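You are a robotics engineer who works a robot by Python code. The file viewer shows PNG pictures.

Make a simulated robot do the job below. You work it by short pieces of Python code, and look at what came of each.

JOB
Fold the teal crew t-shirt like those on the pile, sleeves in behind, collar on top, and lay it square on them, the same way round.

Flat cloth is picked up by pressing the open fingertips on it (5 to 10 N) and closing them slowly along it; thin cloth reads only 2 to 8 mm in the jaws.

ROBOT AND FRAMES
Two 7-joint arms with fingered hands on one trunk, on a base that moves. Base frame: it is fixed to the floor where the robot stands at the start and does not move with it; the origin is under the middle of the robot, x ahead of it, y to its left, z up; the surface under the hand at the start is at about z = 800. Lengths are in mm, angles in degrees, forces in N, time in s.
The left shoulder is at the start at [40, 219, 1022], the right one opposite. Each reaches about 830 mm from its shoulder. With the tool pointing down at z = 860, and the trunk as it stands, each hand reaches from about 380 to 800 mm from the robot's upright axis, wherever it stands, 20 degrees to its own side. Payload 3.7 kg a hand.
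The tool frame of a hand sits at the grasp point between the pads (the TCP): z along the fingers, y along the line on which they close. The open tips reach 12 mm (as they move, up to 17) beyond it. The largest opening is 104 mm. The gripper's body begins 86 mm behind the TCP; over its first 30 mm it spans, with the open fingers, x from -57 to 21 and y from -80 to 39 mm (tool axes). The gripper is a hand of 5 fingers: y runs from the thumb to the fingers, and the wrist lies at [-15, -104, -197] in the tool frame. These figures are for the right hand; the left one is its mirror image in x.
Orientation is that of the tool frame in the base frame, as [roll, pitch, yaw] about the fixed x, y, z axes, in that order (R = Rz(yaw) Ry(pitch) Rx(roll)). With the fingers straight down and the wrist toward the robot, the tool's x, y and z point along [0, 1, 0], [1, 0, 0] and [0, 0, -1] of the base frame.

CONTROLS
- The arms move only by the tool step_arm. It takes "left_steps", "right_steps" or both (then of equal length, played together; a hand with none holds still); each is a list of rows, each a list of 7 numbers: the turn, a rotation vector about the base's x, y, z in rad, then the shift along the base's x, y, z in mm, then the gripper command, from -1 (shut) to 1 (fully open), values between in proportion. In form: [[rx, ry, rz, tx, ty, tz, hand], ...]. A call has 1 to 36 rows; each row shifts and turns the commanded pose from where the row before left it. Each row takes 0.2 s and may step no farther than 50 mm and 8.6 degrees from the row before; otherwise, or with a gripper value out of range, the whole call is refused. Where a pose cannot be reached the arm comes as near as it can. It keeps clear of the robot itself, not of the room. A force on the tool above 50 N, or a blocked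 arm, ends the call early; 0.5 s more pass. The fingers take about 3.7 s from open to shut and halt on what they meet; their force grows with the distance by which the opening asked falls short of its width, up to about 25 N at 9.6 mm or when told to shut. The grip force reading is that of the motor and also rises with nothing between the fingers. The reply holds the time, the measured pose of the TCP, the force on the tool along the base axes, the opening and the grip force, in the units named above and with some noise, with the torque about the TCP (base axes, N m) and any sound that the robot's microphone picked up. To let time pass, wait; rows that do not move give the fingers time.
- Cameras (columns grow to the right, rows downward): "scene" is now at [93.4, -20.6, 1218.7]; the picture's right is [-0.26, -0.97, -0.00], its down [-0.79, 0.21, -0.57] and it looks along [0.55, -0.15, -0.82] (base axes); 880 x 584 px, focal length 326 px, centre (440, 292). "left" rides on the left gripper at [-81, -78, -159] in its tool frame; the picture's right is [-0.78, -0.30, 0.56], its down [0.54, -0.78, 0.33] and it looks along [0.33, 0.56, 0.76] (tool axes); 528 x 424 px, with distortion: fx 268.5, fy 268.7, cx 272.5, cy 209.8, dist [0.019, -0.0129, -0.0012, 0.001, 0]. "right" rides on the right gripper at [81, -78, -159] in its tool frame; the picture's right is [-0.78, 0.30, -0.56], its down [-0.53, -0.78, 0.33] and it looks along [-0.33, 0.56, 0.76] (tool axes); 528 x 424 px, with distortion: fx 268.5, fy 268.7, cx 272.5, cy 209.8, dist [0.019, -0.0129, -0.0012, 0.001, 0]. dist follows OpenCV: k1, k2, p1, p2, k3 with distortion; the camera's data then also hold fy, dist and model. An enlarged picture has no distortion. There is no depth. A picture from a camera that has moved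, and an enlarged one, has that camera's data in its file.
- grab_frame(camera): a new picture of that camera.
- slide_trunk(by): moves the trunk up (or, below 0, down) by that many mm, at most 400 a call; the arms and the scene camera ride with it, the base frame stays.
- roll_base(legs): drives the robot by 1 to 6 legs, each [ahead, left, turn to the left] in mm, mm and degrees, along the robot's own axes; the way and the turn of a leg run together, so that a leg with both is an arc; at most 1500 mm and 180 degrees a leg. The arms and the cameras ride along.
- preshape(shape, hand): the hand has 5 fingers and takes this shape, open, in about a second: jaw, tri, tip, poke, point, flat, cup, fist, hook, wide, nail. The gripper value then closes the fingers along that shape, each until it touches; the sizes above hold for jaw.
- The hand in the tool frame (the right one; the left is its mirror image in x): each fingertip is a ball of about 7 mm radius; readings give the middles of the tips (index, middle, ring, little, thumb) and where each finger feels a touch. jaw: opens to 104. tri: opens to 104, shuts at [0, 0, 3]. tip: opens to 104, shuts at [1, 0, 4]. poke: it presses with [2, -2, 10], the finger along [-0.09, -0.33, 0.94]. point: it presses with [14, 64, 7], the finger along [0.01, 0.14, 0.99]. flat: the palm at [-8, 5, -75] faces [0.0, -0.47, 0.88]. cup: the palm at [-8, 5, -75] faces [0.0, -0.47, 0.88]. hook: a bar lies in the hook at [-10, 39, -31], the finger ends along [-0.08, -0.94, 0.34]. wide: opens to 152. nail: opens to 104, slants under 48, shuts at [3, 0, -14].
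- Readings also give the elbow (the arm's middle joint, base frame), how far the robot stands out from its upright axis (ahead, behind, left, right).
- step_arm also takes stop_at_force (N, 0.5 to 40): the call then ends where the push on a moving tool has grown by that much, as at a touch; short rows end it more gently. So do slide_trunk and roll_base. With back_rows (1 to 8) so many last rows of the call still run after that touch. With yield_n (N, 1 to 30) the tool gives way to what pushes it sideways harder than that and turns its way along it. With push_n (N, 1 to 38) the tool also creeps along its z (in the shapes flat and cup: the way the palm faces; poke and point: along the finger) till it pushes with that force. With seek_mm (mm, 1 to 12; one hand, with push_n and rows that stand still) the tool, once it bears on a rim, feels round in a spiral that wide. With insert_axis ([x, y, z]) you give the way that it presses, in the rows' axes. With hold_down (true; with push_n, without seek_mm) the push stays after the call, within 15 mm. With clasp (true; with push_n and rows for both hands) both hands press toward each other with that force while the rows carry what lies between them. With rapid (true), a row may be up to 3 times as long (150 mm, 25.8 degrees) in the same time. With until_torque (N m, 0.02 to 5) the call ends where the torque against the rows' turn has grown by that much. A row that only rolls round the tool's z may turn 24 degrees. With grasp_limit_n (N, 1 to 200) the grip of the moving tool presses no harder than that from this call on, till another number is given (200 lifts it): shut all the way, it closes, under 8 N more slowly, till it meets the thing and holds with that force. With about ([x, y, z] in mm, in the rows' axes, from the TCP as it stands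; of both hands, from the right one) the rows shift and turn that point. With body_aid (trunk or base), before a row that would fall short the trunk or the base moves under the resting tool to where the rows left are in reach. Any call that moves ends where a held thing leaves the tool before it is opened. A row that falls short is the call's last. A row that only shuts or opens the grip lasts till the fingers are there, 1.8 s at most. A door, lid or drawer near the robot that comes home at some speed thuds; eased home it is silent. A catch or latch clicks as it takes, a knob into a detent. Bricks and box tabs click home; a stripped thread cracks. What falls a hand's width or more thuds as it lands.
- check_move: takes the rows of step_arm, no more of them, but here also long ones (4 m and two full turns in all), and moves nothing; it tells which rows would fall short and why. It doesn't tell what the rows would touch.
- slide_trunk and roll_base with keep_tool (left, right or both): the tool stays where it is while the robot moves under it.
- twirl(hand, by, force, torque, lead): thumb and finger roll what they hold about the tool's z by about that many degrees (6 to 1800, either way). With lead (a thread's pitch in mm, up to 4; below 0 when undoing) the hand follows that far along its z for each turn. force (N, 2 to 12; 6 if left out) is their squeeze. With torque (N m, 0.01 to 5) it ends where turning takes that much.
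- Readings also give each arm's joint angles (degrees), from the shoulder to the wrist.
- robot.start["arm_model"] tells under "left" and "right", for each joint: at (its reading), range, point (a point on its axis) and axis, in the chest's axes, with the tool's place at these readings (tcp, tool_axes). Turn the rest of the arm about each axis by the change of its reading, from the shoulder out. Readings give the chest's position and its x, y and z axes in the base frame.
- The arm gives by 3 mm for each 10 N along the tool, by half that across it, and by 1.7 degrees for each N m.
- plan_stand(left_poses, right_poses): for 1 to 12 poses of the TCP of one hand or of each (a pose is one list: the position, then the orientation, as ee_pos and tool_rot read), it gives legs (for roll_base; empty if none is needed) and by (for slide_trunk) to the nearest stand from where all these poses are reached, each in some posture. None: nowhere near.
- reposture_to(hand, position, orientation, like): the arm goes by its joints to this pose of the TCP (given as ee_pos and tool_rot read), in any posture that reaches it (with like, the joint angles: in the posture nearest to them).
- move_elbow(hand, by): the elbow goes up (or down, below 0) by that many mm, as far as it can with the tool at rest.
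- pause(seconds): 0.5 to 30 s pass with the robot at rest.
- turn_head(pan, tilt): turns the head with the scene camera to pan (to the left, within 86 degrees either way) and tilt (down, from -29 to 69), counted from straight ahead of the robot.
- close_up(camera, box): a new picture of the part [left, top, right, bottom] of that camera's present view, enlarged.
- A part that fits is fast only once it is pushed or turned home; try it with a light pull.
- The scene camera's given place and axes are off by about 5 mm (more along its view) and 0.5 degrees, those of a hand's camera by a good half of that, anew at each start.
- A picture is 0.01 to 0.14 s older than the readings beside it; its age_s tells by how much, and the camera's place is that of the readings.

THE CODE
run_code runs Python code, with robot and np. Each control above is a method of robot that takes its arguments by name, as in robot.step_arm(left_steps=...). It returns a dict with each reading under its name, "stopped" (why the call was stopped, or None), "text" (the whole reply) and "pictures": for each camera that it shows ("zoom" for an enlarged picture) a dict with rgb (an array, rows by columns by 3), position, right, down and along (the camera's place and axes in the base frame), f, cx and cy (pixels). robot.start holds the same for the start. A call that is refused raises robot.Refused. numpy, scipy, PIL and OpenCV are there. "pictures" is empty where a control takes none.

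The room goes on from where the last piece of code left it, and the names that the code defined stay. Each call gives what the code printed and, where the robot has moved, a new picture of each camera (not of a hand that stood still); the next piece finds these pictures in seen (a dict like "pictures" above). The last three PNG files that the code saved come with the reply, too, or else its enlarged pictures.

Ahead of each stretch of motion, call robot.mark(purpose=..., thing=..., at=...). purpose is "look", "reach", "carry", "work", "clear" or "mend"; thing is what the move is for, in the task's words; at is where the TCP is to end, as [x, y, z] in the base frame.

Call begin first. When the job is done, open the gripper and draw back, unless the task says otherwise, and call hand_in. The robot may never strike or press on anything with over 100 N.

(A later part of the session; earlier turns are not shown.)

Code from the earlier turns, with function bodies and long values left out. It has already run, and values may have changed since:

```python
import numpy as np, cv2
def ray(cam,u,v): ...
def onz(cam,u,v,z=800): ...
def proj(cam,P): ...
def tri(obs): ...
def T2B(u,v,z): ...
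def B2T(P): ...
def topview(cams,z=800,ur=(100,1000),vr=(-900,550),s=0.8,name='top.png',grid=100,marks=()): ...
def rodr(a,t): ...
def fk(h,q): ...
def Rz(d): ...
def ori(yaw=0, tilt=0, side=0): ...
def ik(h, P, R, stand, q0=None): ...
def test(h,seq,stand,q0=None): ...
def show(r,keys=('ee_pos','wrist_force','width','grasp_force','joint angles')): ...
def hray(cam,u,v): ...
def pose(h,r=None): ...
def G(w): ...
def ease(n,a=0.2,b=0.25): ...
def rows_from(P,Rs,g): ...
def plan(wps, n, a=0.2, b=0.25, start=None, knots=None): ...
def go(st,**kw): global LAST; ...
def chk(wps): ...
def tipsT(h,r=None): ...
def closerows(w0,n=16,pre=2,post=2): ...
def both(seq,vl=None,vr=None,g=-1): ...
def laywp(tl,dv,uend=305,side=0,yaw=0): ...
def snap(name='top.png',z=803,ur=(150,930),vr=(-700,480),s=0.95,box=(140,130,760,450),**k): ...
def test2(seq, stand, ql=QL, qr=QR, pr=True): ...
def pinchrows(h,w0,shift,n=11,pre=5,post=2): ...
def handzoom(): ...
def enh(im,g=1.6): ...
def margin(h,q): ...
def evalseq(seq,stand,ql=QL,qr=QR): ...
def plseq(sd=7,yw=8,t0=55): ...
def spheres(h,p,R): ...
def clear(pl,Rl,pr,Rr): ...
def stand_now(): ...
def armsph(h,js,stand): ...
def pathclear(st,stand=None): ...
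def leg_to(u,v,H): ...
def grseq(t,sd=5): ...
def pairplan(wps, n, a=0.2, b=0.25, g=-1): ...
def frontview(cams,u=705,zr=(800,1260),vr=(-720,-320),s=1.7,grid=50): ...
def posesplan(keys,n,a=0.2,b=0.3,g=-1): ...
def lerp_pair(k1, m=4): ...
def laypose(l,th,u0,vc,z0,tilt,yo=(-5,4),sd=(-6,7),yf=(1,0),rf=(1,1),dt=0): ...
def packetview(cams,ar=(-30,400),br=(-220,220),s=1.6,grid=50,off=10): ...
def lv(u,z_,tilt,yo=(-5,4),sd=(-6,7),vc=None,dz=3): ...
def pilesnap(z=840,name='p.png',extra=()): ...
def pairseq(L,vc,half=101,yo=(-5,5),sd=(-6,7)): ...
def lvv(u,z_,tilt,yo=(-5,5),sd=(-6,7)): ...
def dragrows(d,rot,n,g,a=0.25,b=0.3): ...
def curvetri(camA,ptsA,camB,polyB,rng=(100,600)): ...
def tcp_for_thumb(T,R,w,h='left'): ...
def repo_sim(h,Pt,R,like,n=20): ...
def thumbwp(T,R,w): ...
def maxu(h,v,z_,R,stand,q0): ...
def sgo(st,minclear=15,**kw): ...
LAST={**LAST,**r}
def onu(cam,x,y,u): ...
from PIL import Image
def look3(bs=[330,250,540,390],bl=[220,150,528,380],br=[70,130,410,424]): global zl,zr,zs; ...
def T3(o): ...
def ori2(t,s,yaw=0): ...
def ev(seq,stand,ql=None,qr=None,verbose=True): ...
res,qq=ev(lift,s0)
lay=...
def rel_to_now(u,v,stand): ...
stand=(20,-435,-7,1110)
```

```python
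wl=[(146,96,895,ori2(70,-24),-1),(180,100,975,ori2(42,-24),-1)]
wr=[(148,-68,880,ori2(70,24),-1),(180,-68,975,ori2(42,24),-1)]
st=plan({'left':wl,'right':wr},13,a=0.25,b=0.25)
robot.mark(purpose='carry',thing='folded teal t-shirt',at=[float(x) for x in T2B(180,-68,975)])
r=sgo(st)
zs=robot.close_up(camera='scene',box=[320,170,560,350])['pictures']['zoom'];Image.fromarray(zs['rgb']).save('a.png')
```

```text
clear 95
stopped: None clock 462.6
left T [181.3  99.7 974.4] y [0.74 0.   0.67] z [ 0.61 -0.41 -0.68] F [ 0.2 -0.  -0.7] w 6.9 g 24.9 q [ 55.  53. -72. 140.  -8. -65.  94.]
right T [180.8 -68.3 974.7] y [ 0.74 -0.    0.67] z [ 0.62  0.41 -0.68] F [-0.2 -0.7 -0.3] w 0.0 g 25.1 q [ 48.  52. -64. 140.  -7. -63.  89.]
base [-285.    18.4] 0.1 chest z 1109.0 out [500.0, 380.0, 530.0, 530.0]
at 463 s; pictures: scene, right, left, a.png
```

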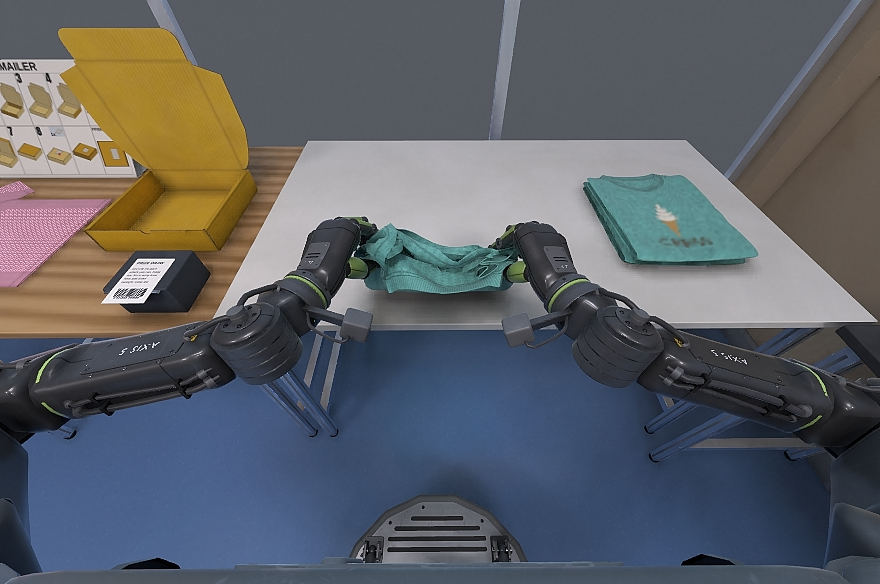

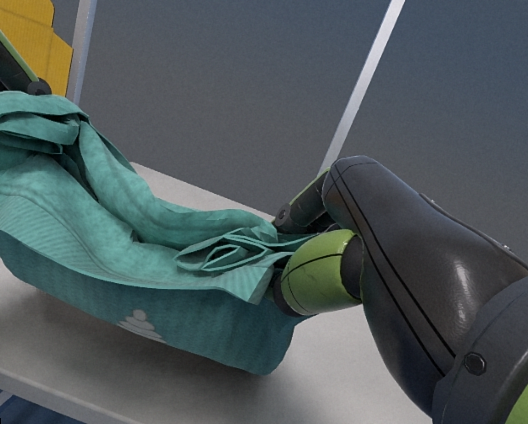

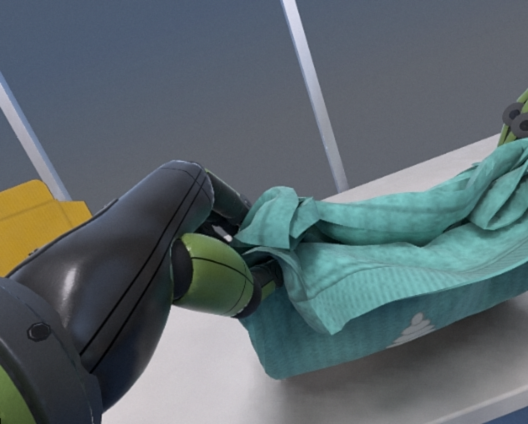

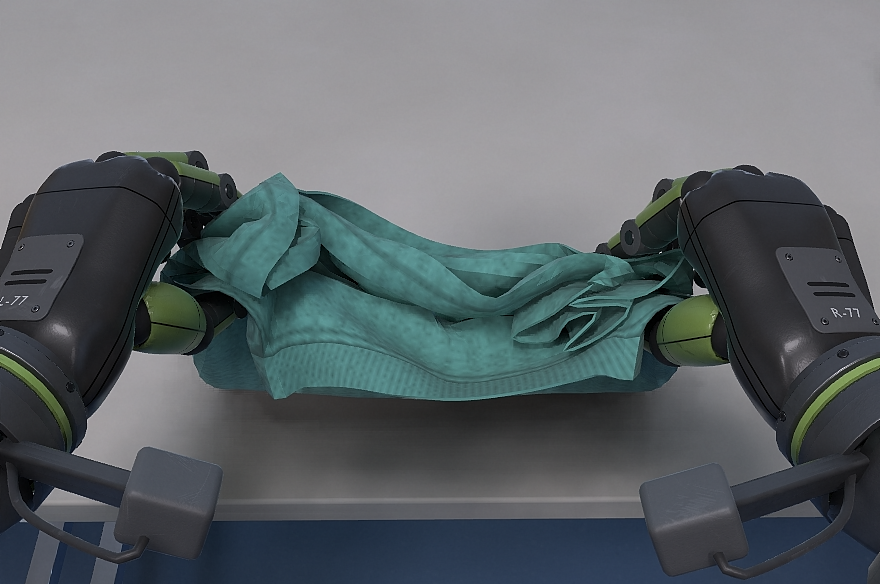

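```python
wl=[(200,102,1050,ori2(16,-24),-1),(175,95,1122,ori2(-16,-24),-1)]
wr=[(200,-71,1050,ori2(16,24),-1),(175,-81,1122,ori2(-16,24),-1)]
st=plan({'left':wl,'right':wr},15,a=0.25,b=0.35)
robot.mark(purpose='carry',thing='folded teal t-shirt',at=[float(x) for x in T2B(175,-81,1122)])
r=sgo(st)
zs=robot.close_up(camera='scene',box=[290,100,610,380])['pictures']['zoom'];Image.fromarray(zs['rgb']).save('a.png')
```

```text
clear 99
stopped: None clock 466.2
left T [ 174.9   95.3 1122.2] y [ 0.96  0.   -0.27] z [-0.25 -0.41 -0.88] F [ 0.  -0.5 -0.9] w 6.4 g 24.6 q [ 97.  36. -58. 100.  89. -97.  76.]
right T [ 174.2  -80.4 1121.8] y [ 0.96 -0.   -0.28] z [-0.25  0.4  -0.88] F [-1.1  0.3 -0.5] w 0.0 g 25.2 q [  92.   36.  -51.  100.   87. -102.   73.]
base [-285.    18.4] 0.1 chest z 1108.9 out [520.0, 380.0, 470.0, 480.0]
at 467 s; pictures: scene, right, left, a.png
```

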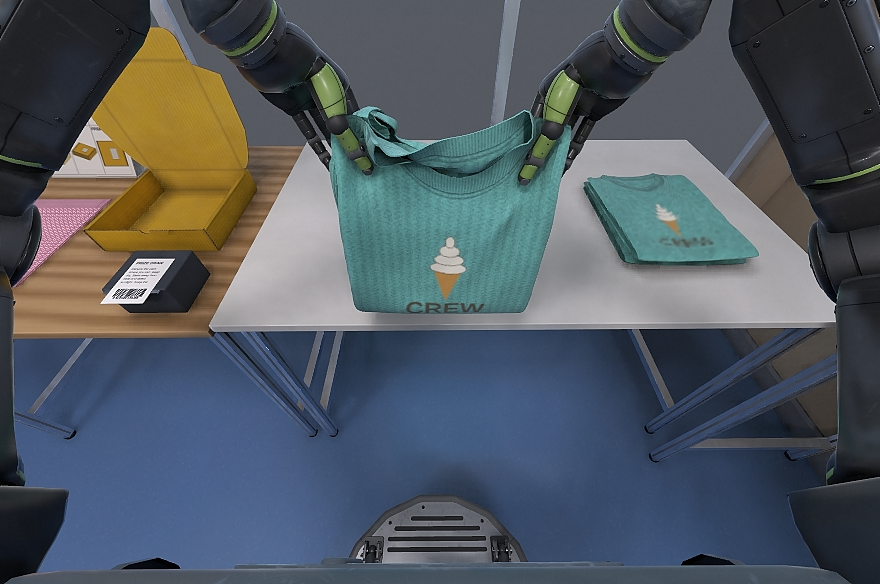

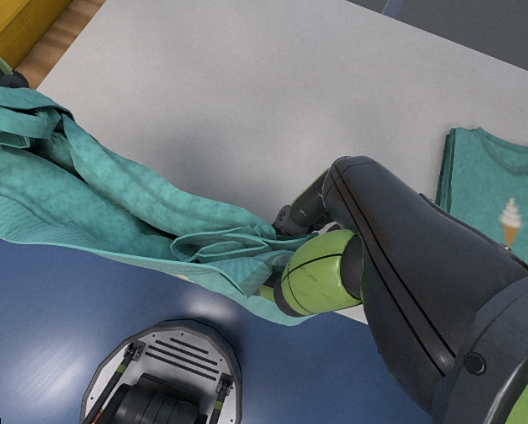

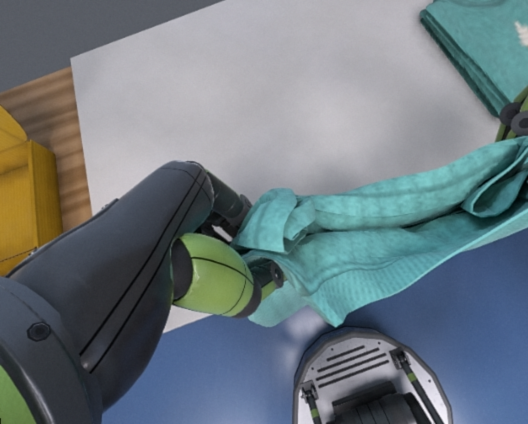

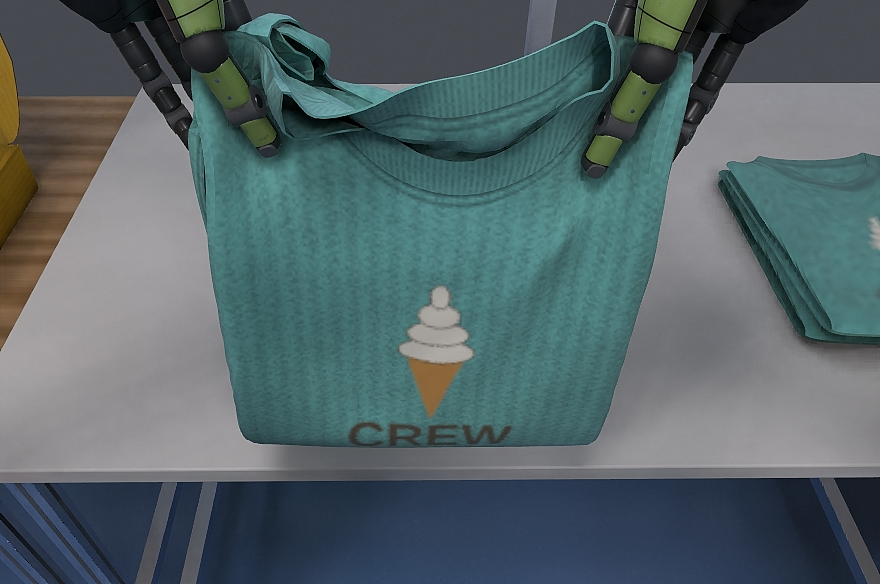

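```python
for h in ('left','right'):
    t=tipsT(h)[-1];print(h,t.round(0),proj(zs,T2B(*t)).round(0))
for uu in (165,178,190):
    print(uu,[onu(zs,*p,uu).round(0).tolist() for p in [(243,438),(430,446),(597,440),(190,140),(680,140),(195,60),(692,55),(598,22),(440,286),(430,418),(460,165)]])
S,ZP=pilesnap()
r_=robot.close_up(camera='right',box=[420,100,528,290])['pictures']['zoom'];Image.fromarray(r_['rgb']).save('b.png')
```

```text
left [ 168.   94. 1123.] [281. 131.]
right [ 159.  -80. 1121.] [601. 142.]
165 [[165.0, 168.0, 848.0], [165.0, 9.0, 836.0], [165.0, -134.0, 844.0], [165.0, 143.0, 1119.0], [165.0, -125.0, 1119.0], [165.0, 130.0, 1162.0], [165.0, -117.0, 1164.0], [165.0, -67.0, 1179.0], [165.0, 4.0, 1016.0], [165.0, 9.0, 875.0], [165.0, -5.0, 1104.0]]
178 [[178.0, 174.0, 831.0], [178.0, 8.0, 818.0], [178.0, -140.0, 826.0], [178.0, 148.0, 1112.0], [178.0, -130.0, 1112.0], [178.0, 134.0, 1156.0], [178.0, -122.0, 1159.0], [178.0, -71.0, 1175.0], [178.0, 4.0, 1004.0], [178.0, 9.0, 858.0], [178.0, -6.0, 1096.0]]
190 [[190.0, 179.0, 814.0], [190.0, 8.0, 801.0], [190.0, -145.0, 810.0], [190.0, 152.0, 1106.0], [190.0, -135.0, 1105.0], [190.0, 138.0, 1151.0], [190.0, -127.0, 1153.0], [190.0, -74.0, 1170.0], [190.0, 3.0, 994.0], [190.0, 9.0, 843.0], [190.0, -7.0, 1089.0]]
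at 467 s; pictures: a.png, p.png, b.png
```

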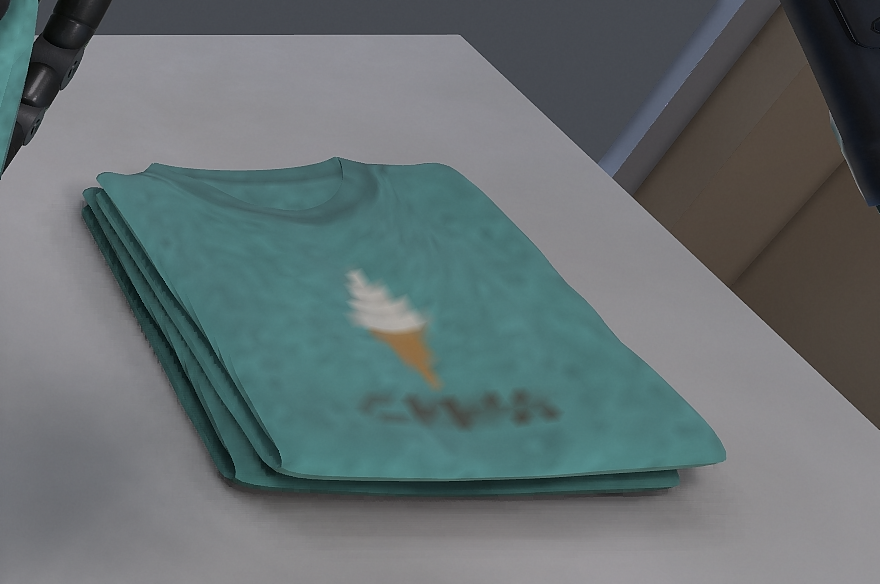

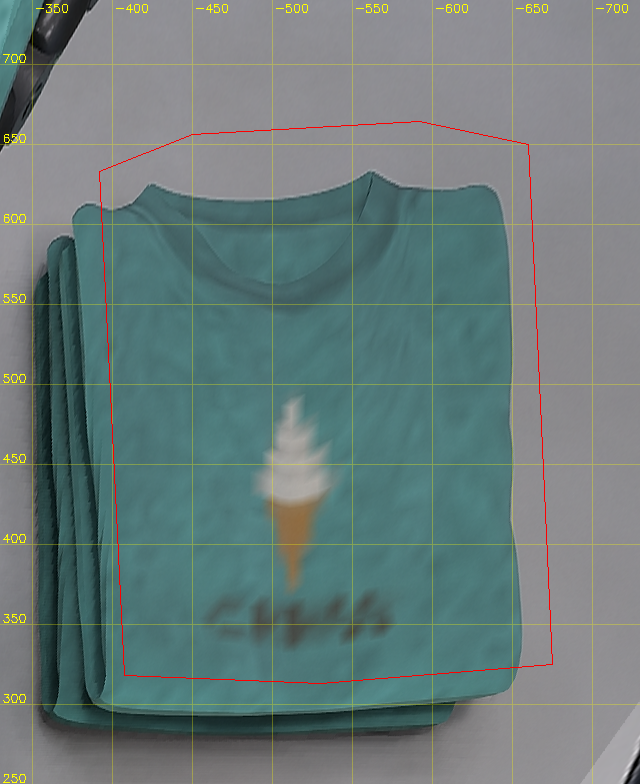

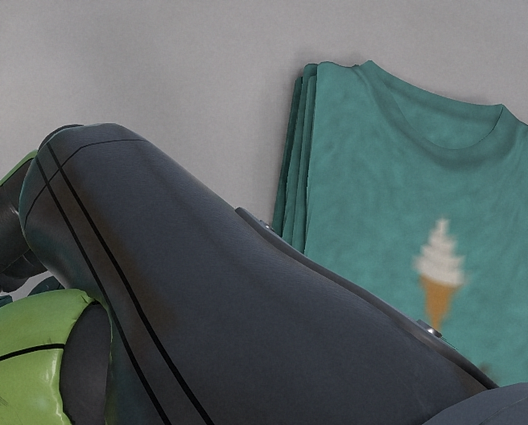

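```python
cl=robot.grab_frame(camera='left')['pictures']['left'];cr=robot.grab_frame(camera='right')['pictures']['right']
print('BL',T3([(zs,243,438),(cl,262,323)]))
print('BR',T3([(zs,597,440),(cr,295,323)]))
print('pile collar tip L',T3([(ZP,153,163),(r_,370,61)]))
print('pile collar tip R',T3([(ZP,338,157),(r_,502,104)]))
print('pile shoulder L',T3([(ZP,99,175),(r_,320,63)]))
print('cone tip',T3([(ZP,439,389),(r_,437,330)]),'cream top',T3([(ZP,353,270),(r_,443,220)]))
zl=robot.close_up(camera='left',box=[400,0,528,130])['pictures']['zoom'];Image.fromarray(zl['rgb']).save('b.png')
```

```text
BL (array([128., 155., 897.]), [[-2.8, 0.2], [1.3, -0.8]])
BR (array([ 134., -142.,  886.]), [[26.8, -0.4], [-12.1, -6.9]])
pile collar tip L (array([ 691., -464.,  802.]), [[5.3, -1.4], [-4.2, -0.6]])
pile collar tip R (array([ 697., -613.,  805.]), [[5.4, -2.2], [-4.8, -0.2]])
pile shoulder L (array([ 654., -404.,  813.]), [[3.3, -0.6], [-2.5, -0.5]])
cone tip (array([ 418., -562.,  801.]), [[6.7, -2.0], [-5.0, -1.2]]) cream top (array([ 519., -539.,  823.]), [[6.7, -2.3], [-5.4, -0.9]])
at 467 s; pictures: b.png
```

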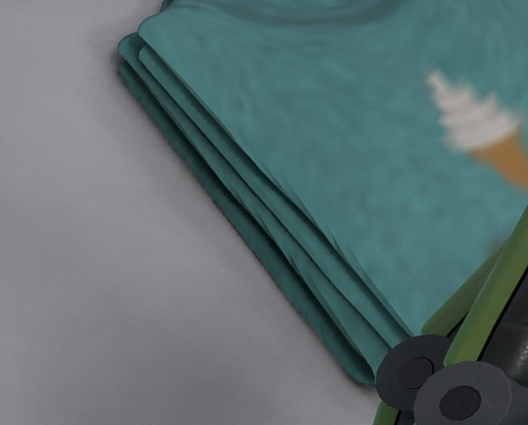

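```python
sc=robot.grab_frame(camera='scene')['pictures']['scene']
for p in [(725,335),(770,395),(822,465),(652,432),(655,460),(788,458)]:
    print(p,B2T(onz(sc,*p,0)).round(0))
import glob,os
print(sorted(glob.glob('*.png'),key=os.path.getmtime))
Image.fromarray(robot.start['pictures']['scene']['rgb']).save('a.png')
```

```text
(725, 335) [  646. -1331.     0.]
(770, 395) [  353. -1352.     0.]
(822, 465) [   91. -1370.     0.]
(652, 432) [ 208. -801.    0.]
(655, 460) [ 109. -770.    0.]
(788, 458) [  114. -1263.     0.]
['c1.png', 'c2.png', 'ptop.png', 'r1.png', 'pa.png', 'pb.png', 'floor.png', 'pile.png', 'hands.png', 's.png', 'right_room.png', 'left_room.png', 'l.png', 'r.png', 'h.png', 'f.png', 'top.png', 'z.png', 'scene_now.png', 'left_now.png', 'right_now.png', 'c.png', 'a.png', 'p.png', 'b.png']
at 467 s; pictures: a.png
```

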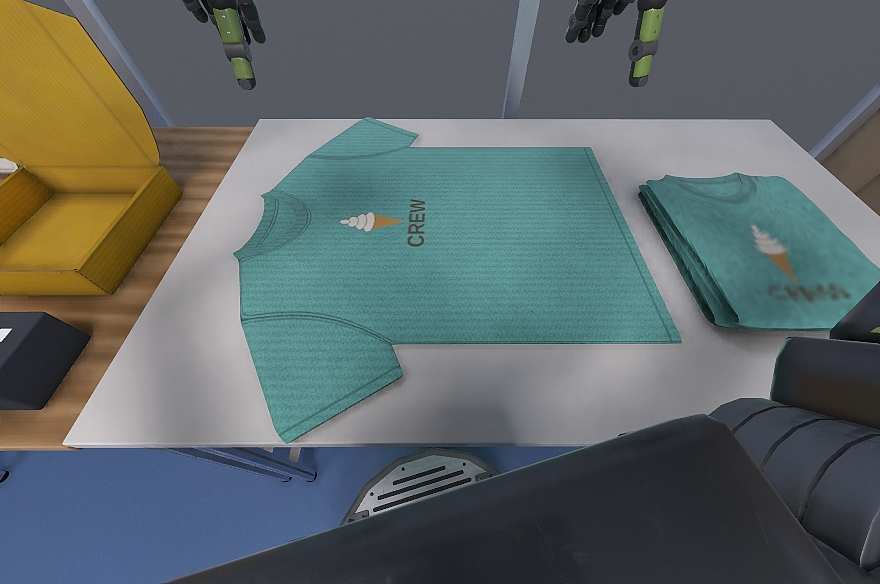

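View right_room.png

```text
The path right_room.png is not an absolute path, it should start with `/`. Maybe you meant /right_room.png?
```

```python
Image.open('right_room.png').save('a.png');print(os.getcwd())
```

```text
/workdir/runs/start0
at 467 s; pictures: a.png
```

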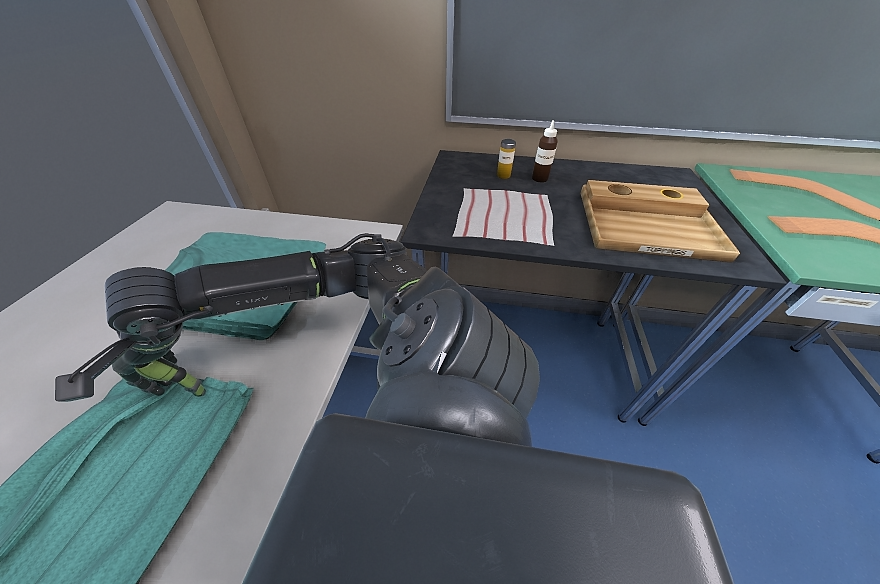

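```python
stand=(20,-435,-7,1110)
(pl,yw),(pr,_)=rel_to_now(338,-542+88,stand),rel_to_now(338,-542-88,stand)
st=plan({'left':[(*pl,1125,ori2(-20,-24,yw),-1)],'right':[(*pr,1125,ori2(-20,24,yw),-1)]},12,a=0.4,b=0.45)
robot.mark(purpose='carry',thing='folded teal t-shirt',at=[float(x) for x in T2B(338,-630,1125)])
r=sgo(st)
if r is not None and r['stopped'] is None:
    leg=leg_to(20,-435,-7);print(leg)
    r=robot.roll_base(legs=[leg]);LAST={**LAST,**r};show(LAST);print(r['text'][:300])
```

```text
clear 105
stopped: None clock 470.3
left T [  32.9   39.  1125.4] y [ 0.93  0.12 -0.35] z [-0.26 -0.44 -0.86] F [ 0.4 -0.2 -0.9] w 6.4 g 25.4 q [ 107.   32.  -59.  122.  102. -100.  114.]
right T [  54.3 -136.3 1124.8] y [ 0.93  0.12 -0.34] z [-0.36  0.37 -0.86] F [-1.2  0.3 -0.3] w 0.0 g 24.9 q [  96.   54.  -49.  118.  109. -101.   75.]
base [-285.    18.4] 0.1 chest z 1108.1 out [410.0, 380.0, 440.0, 550.0]
[331.945251376135, -434.52260846030185, -7.1]
stopped: None clock 474.3
left T [ 343.2 -460.5 1125.1] y [ 0.94 -0.01 -0.35] z [-0.32 -0.4  -0.86] F [ 0.5  0.1 -0.9] w 6.4 g 24.7 q [ 107.   32.  -59.  122.  102. -100.  114.]
right T [ 341.9 -636.7 1124.3] y [ 0.94 -0.01 -0.35] z [-0.31  0.41 -0.86] F [-1.3  0.5 -0.3] w 0.0 g 25.3 q [  96.   54.  -49.  118.  109. -102.   75.]
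base [  23.7 -440.6] -7.7 chest z 1108.1 out [410.0, 380.0, 440.0, 550.0]
clock: 474.3
left_ee_pos: [210.5, -534.4, 1125.1]
left_tool_rot: [-158.0, 22.3, 83.1]
left_wrist_force: [0.5, 0.0, -0.9]
left_moment: [-0.05, 0.04, -0.05]
left_width: 6.4
left_grasp_force: 24.7
left_shape: jaw
left_fingertips: [[-2.1, 12.4, 4.0], [10.1, 10.8, 2.7], [27.5, 6.3, 1.0], [42.7, 8.1, -12.
at 475 s; pictures: scene, right, left
```

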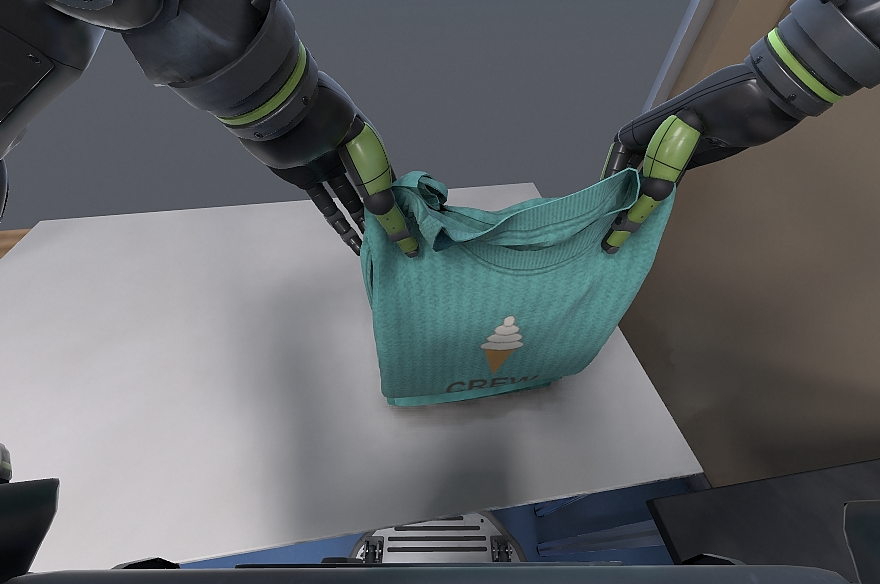

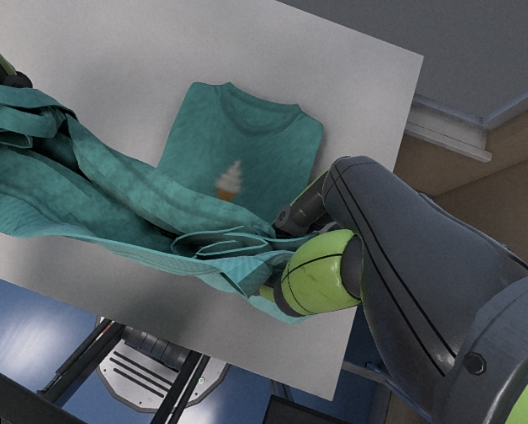

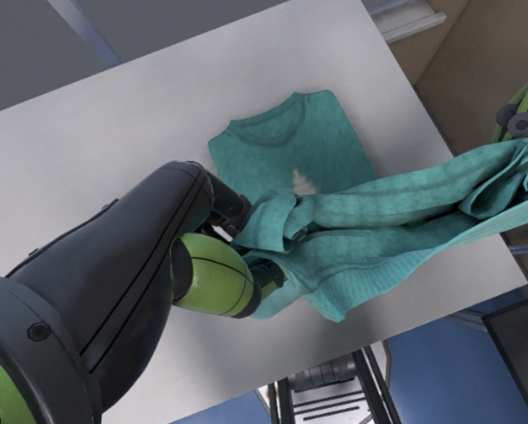

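```python
zs=robot.close_up(camera='scene',box=[350,300,630,450])['pictures']['zoom'];Image.fromarray(zs['rgb']).save('a.png')
zl=robot.close_up(camera='left',box=[190,70,400,230])['pictures']['zoom'];Image.fromarray(zl['rgb']).resize((1056,850),Image.LANCZOS).save('b.png')
zr=robot.close_up(camera='right',box=[140,60,350,230])['pictures']['zoom'];Image.fromarray(zr['rgb']).resize((1056,850),Image.LANCZOS).save('c.png')
cl=robot.grab_frame(camera='left')['pictures']['left'];cr=robot.grab_frame(camera='right')['pictures']['right'];sc=robot.grab_frame(camera='scene')['pictures']['scene']
print('table far right corner',B2T(onz(cr,423,56,800)).round(0),B2T(onz(sc,533,183,800)).round(0))
print('table near right corner',B2T(onz(cr,333,401,800)).round(0),B2T(onz(sc,703,472,800)).round(0),B2T(onz(cl,526,283,800)).round(0))
```

```text
table far right corner [ 938. -835.  800.] [ 916. -826.  800.]
table near right corner [ 174. -839.  800.] [ 175. -830.  800.] [ 170. -836.  800.]
at 475 s; pictures: a.png, b.png, c.png
```

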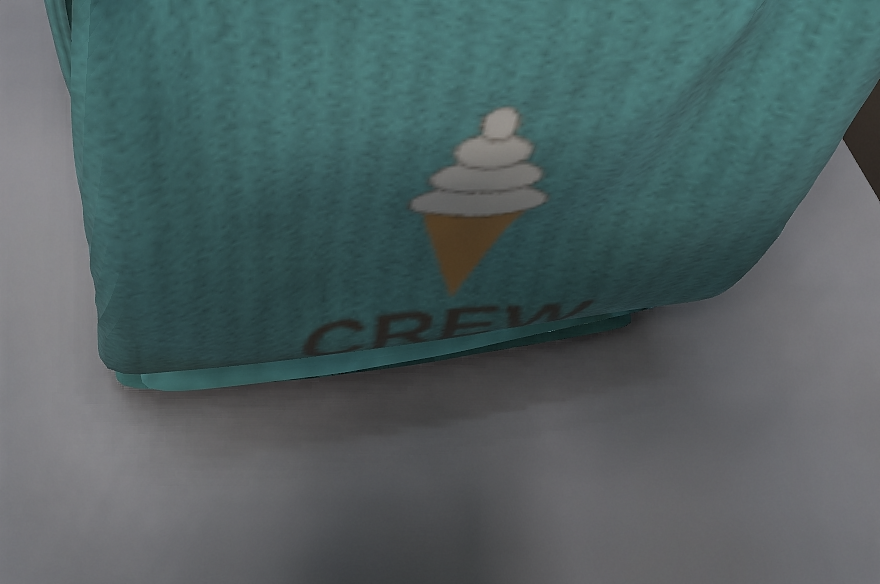

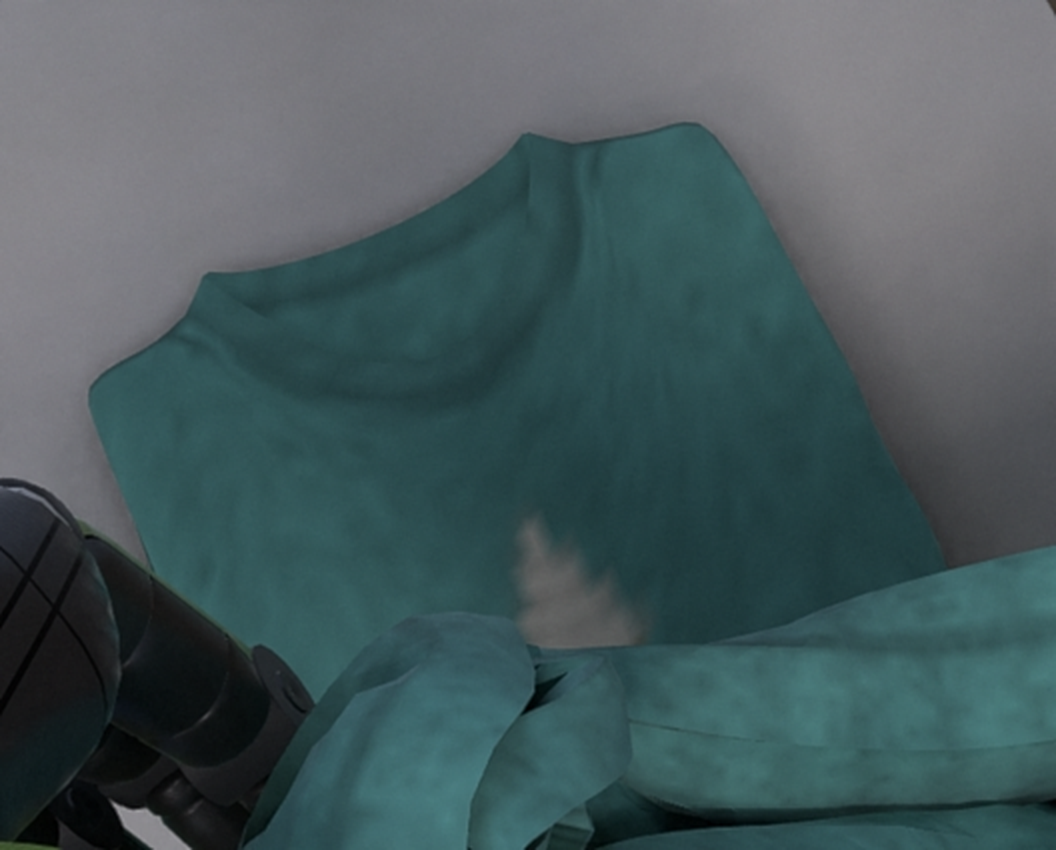

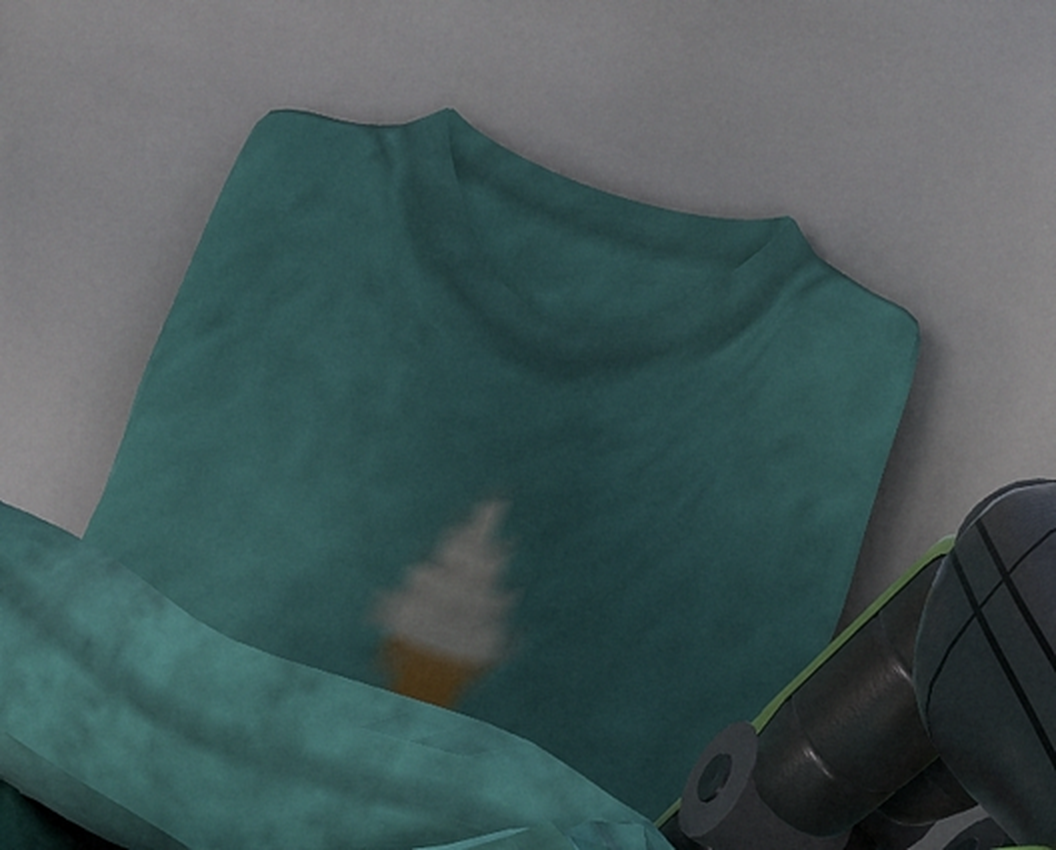

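```python
L={'shL':(92,390),'tipL':(208,273),'tipR':(527,133),'shR':(703,125),'cream':(532,512)}
Rr_={'shL':(268,112),'tipL':(451,108),'tipR':(790,217),'shR':(918,325),'cream':(495,500)}
for k in L:
    a=(zl,L[k][0]/2,L[k][1]/2);b=(zr,Rr_[k][0]/2,Rr_[k][1]/2)
    print(k,B2T(onz(*a,825)).round(0),B2T(onz(*b,825)).round(0),T3([a,b])[0])
print('left edge',B2T(onz(zr,42,268,828)).round(0),'right edge',B2T(onz(zl,472,284,828)).round(0),B2T(onz(zr,416,320,828)).round(0))
for p in [(143,385),(380,366),(640,310)]:
    print('pile near',[B2T(onz(zs,*p,z)).round(0) for z in (820,830)])
for p in [(120,385),(630,325)]:
    print('lower shirt near',[B2T(onz(zs,*p,z)).round(0) for z in (805,)])
for p in [(103,365),(400,345),(725,292)]:
    print('packet bottom',[B2T(onz(zs,*p,z)).round(0) for z in (870,885,900)])
print('BL',T3([(zs,103,365),(cl,260,318)]))
print('BR',T3([(zs,725,292),(cr,298,321)]))
```

```text
shL [ 629. -399.  825.] [ 643. -382.  825.] [ 608. -405.  870.]
tipL [ 660. -460.  825.] [ 674. -449.  825.] [ 647. -461.  855.]
tipR [ 668. -604.  825.] [ 682. -597.  825.] [ 658. -598.  850.]
shR [ 642. -671.  825.] [ 655. -662.  825.] [ 628. -659.  857.]
cream [ 512. -544.  825.] [ 519. -530.  825.] [ 500. -538.  865.]
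left edge [ 448. -394.  828.] right edge [ 432. -676.  828.] [ 512. -671.  828.]
pile near [array([ 321., -409.,  820.]), array([ 317., -410.,  830.])]
pile near [array([ 314., -525.,  820.]), array([ 311., -524.,  830.])]
pile near [array([ 325., -662.,  820.]), array([ 321., -658.,  830.])]
lower shirt near [array([ 328., -397.,  805.])]
lower shirt near [array([ 324., -661.,  805.])]
packet bottom [array([ 312., -396.,  870.]), array([ 306., -398.,  885.]), array([ 299., -400.,  900.])]
packet bottom [array([ 303., -529.,  870.]), array([ 297., -526.,  885.]), array([ 291., -523.,  900.])]
packet bottom [array([ 308., -683.,  870.]), array([ 302., -675.,  885.]), array([ 296., -668.,  900.])]
BL (array([ 289., -402.,  926.]), [[-3.5, -0.1], [0.9, -0.3]])
BR (array([ 296., -702.,  876.]), [[55.7, 12.6], [-10.0, -12.4]])
at 475 s; pictures: none, as the robot has not moved
```

```python
def pair(u,vc,z,t,s=24,half=88,du=0,dz=0,g=-1):
    return (u-du/2,vc+half,z-dz/2,ori2(t,-s),g),(u+du/2,vc-half,z+dz/2,ori2(t,s),g)
W=[pair(345,-547,1082,-20,dz=5),pair(385,-544,1062,-24,dz=6,du=2),pair(445,-540,1030,-30,dz=6,du=4),pair(490,-538,995,-35,dz=5,du=6)]
st=plan({'left':[w[0] for w in W],'right':[w[1] for w in W]},15,a=0.25,b=0.3)
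robot.mark(purpose='carry',thing='folded teal t-shirt onto the pile',at=[float(x) for x in T2B(*W[-1][1][:3])])
r=sgo(st)
zs=robot.close_up(camera='scene',box=[350,210,630,440])['pictures']['zoom'];Image.fromarray(zs['rgb']).save('a.png')
```

```text
clear 106
stopped: None clock 478.7
left T [ 486.5 -449.6  992.9] y [ 0.82  0.   -0.57] z [-0.52 -0.41 -0.75] F [ 0.1 -0.3 -0.5] w 6.4 g 25.3 q [ 86.  34. -68.  98.  91. -90.  85.]
right T [ 492.2 -623.9  997.5] y [ 0.82  0.   -0.58] z [-0.53  0.41 -0.75] F [-1.8  0.9  0.1] w 0.0 g 24.6 q [ 84.  36. -62.  84.  94. -98.  55.]
base [  23.7 -440.6] -7.7 chest z 1108.1 out [570.0, 380.0, 460.0, 470.0]
at 479 s; pictures: scene, right, left, a.png
```

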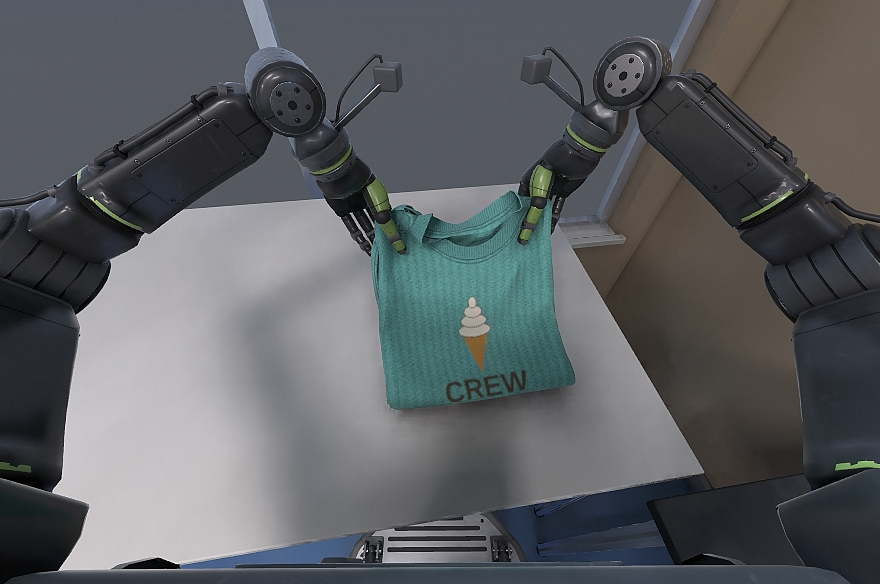

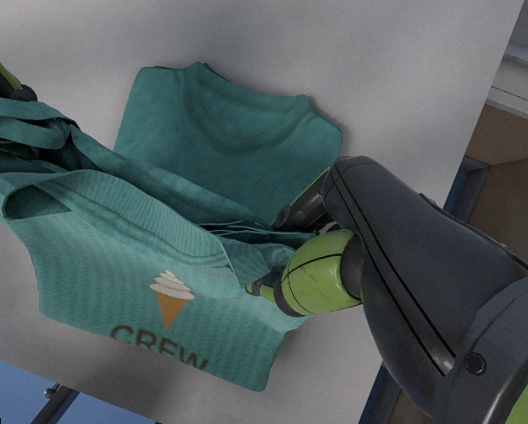

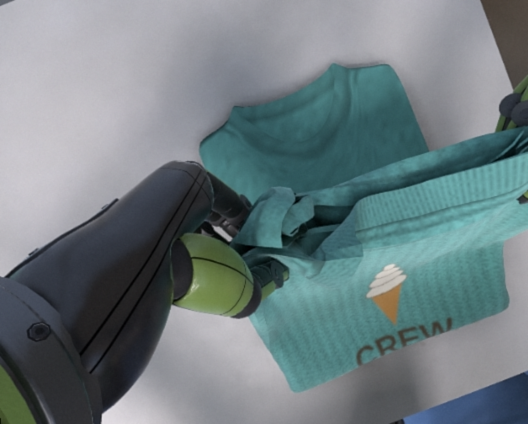

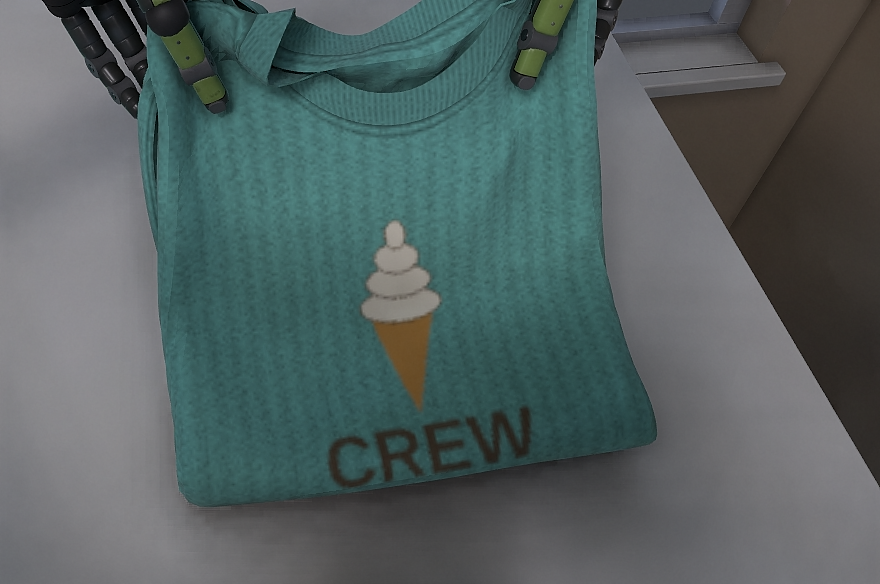

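```python
cl=robot.grab_frame(camera='left')['pictures']['left'];cr=robot.grab_frame(camera='right')['pictures']['right']
print('BL',T3([(zs,188,501),(cl,294,392),(cr,41,316)]),B2T(onz(zs,188,501,842)).round(0))
print('BR',T3([(zs,656,440),(cl,509,309),(cr,264,391)]),B2T(onz(zs,656,440,842)).round(0))
print('mid',B2T(onz(zs,430,480,842)).round(0))
print('cone tip',T3([(zs,421,411),(cl,394,324),(cr,166,329)]))
print('cream top',T3([(zs,394,221),(cl,389,264),(cr,165,270)]))
for k,a,b in [('tipL',(234,106),(198,62)),('tipR',(334,64),(305,96)),('shL',(200,147),(141,69)),('shR',(388,66),(341,132))]:
    print(k,B2T(onz(cl,*a,825)).round(0),B2T(onz(cr,*b,825)).round(0),T3([(cl,*a),(cr,*b)])[0])
```

```text
BL (array([ 304., -403.,  867.]), [[-6.1, -6.4], [-2.1, 3.5], [7.0, 1.9]]) [ 310. -404.  842.]
BR (array([ 305., -682.,  856.]), [[8.1, -3.6], [-5.6, -0.9], [-1.0, 1.7]]) [ 309. -684.  842.]
mid [ 303. -544.  842.]
cone tip (array([ 339., -545.,  862.]), [[0.7, -2.8], [-3.0, 0.6], [1.6, 1.9]])
cream top (array([ 432., -541.,  929.]), [[-1.1, -5.2], [-4.4, 2.0], [4.1, 3.2]])
tipL [ 665. -461.  825.] [ 673. -450.  825.] [ 660. -461.  848.]
tipR [ 670. -604.  825.] [ 680. -600.  825.] [ 670. -601.  836.]
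shL [ 630. -400.  825.] [ 637. -381.  825.] [ 623. -405.  861.]
shR [ 642. -670.  825.] [ 652. -662.  825.] [ 640. -659.  846.]
at 479 s; pictures: none, as the robot has not moved
```

```python
W=[pair(528,-536,955,-39,dz=3,du=7),pair(560,-533,905,-42,dz=1,du=7),pair(577,-532,864,-44,dz=0,du=7)]
st=plan({'left':[w[0] for w in W],'right':[w[1] for w in W]},12,a=0.25,b=0.4)
robot.mark(purpose='carry',thing='folded teal t-shirt onto the pile',at=[float(x) for x in T2B(*W[-1][1][:3])])
r=sgo(st)
for h in ('left','right'): print(h,[t.round(0) for t in tipsT(h)])
S,ZP=pilesnap(z=850)
```

```text
clear 105
stopped: None clock 481.5
left T [ 574.  -444.   864.4] y [ 0.72 -0.   -0.7 ] z [-0.64 -0.41 -0.66] F [-0.1 -0.2  0. ] w 6.4 g 24.7 q [ 76.  24. -73.  64.  90. -84.  61.]
right T [ 581.2 -620.8  864.2] y [ 0.72  0.   -0.69] z [-0.63  0.41 -0.66] F [-2.   0.9  1.9] w 0.0 g 25.2 q [ 80.  14. -69.  36.  89. -92.  28.]
base [  23.7 -440.6] -7.7 chest z 1108.5 out [680.0, 380.0, 400.0, 350.0]
left [array([ 581., -448.,  854.]), array([ 577., -436.,  852.]), array([ 569., -420.,  852.]), array([ 575., -400.,  854.]), array([ 568., -445.,  868.])]
right [array([ 583., -613.,  862.]), array([ 580., -626.,  855.]), array([ 573., -646.,  856.]), array([ 579., -665.,  857.]), array([ 568., -620.,  871.])]
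at 483 s; pictures: scene, right, left, a.png, p.png
```

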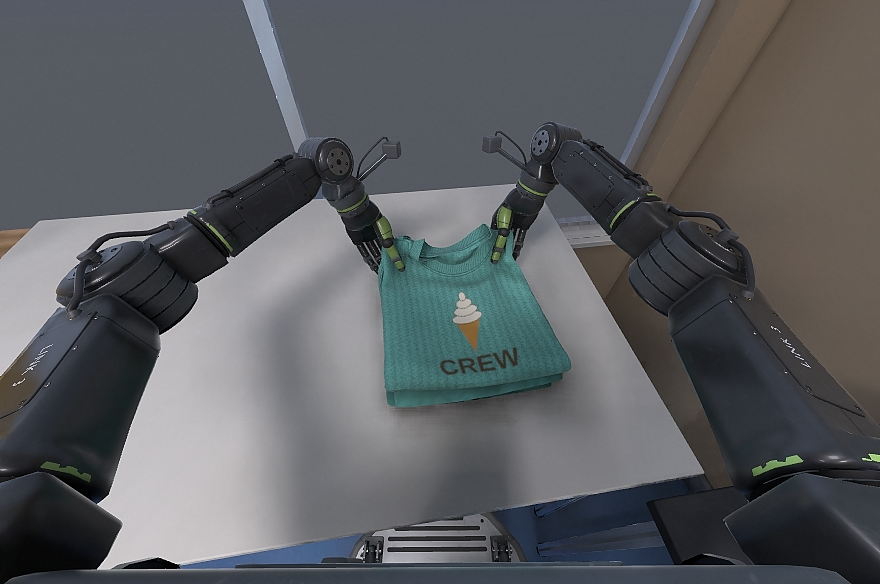

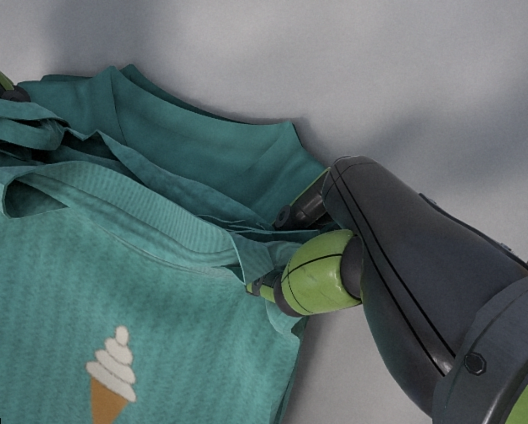

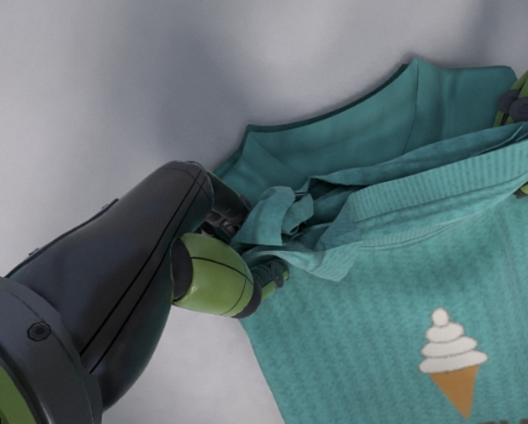

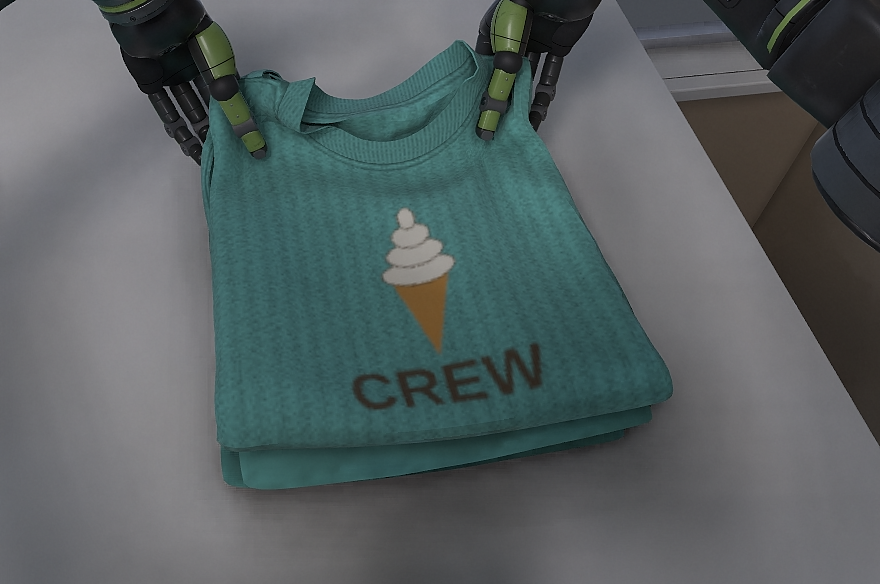

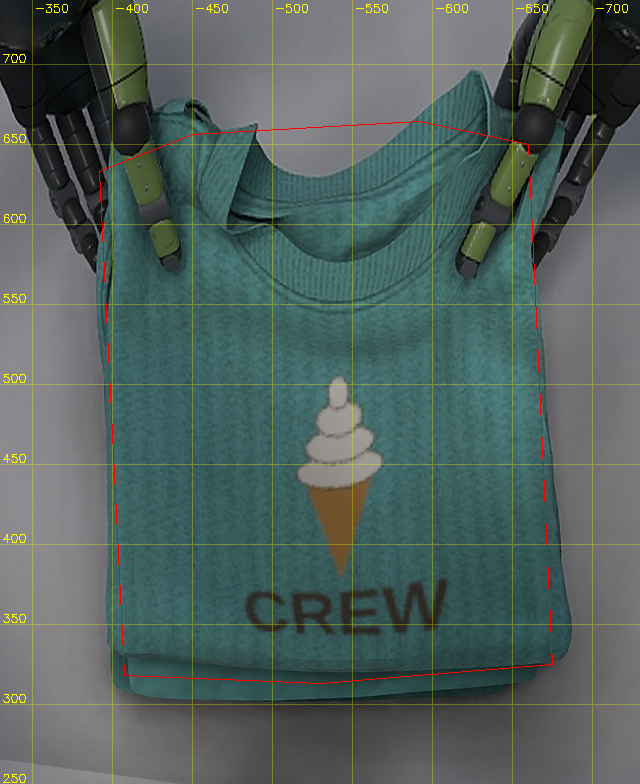

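```python
zs=robot.close_up(camera='scene',box=[365,215,475,290])['pictures']['zoom'];Image.fromarray(zs['rgb']).save('a.png')
zl=robot.close_up(camera='left',box=[210,150,410,310])['pictures']['zoom'];Image.fromarray(enh(zl['rgb']) if False else zl['rgb']).resize((1056,850),Image.LANCZOS).save('b.png')
zr=robot.close_up(camera='right',box=[0,70,200,240])['pictures']['zoom'];Image.fromarray(zr['rgb']).resize((1056,850),Image.LANCZOS).save('c.png')
```

```text
at 483 s; pictures: a.png, b.png, c.png
```

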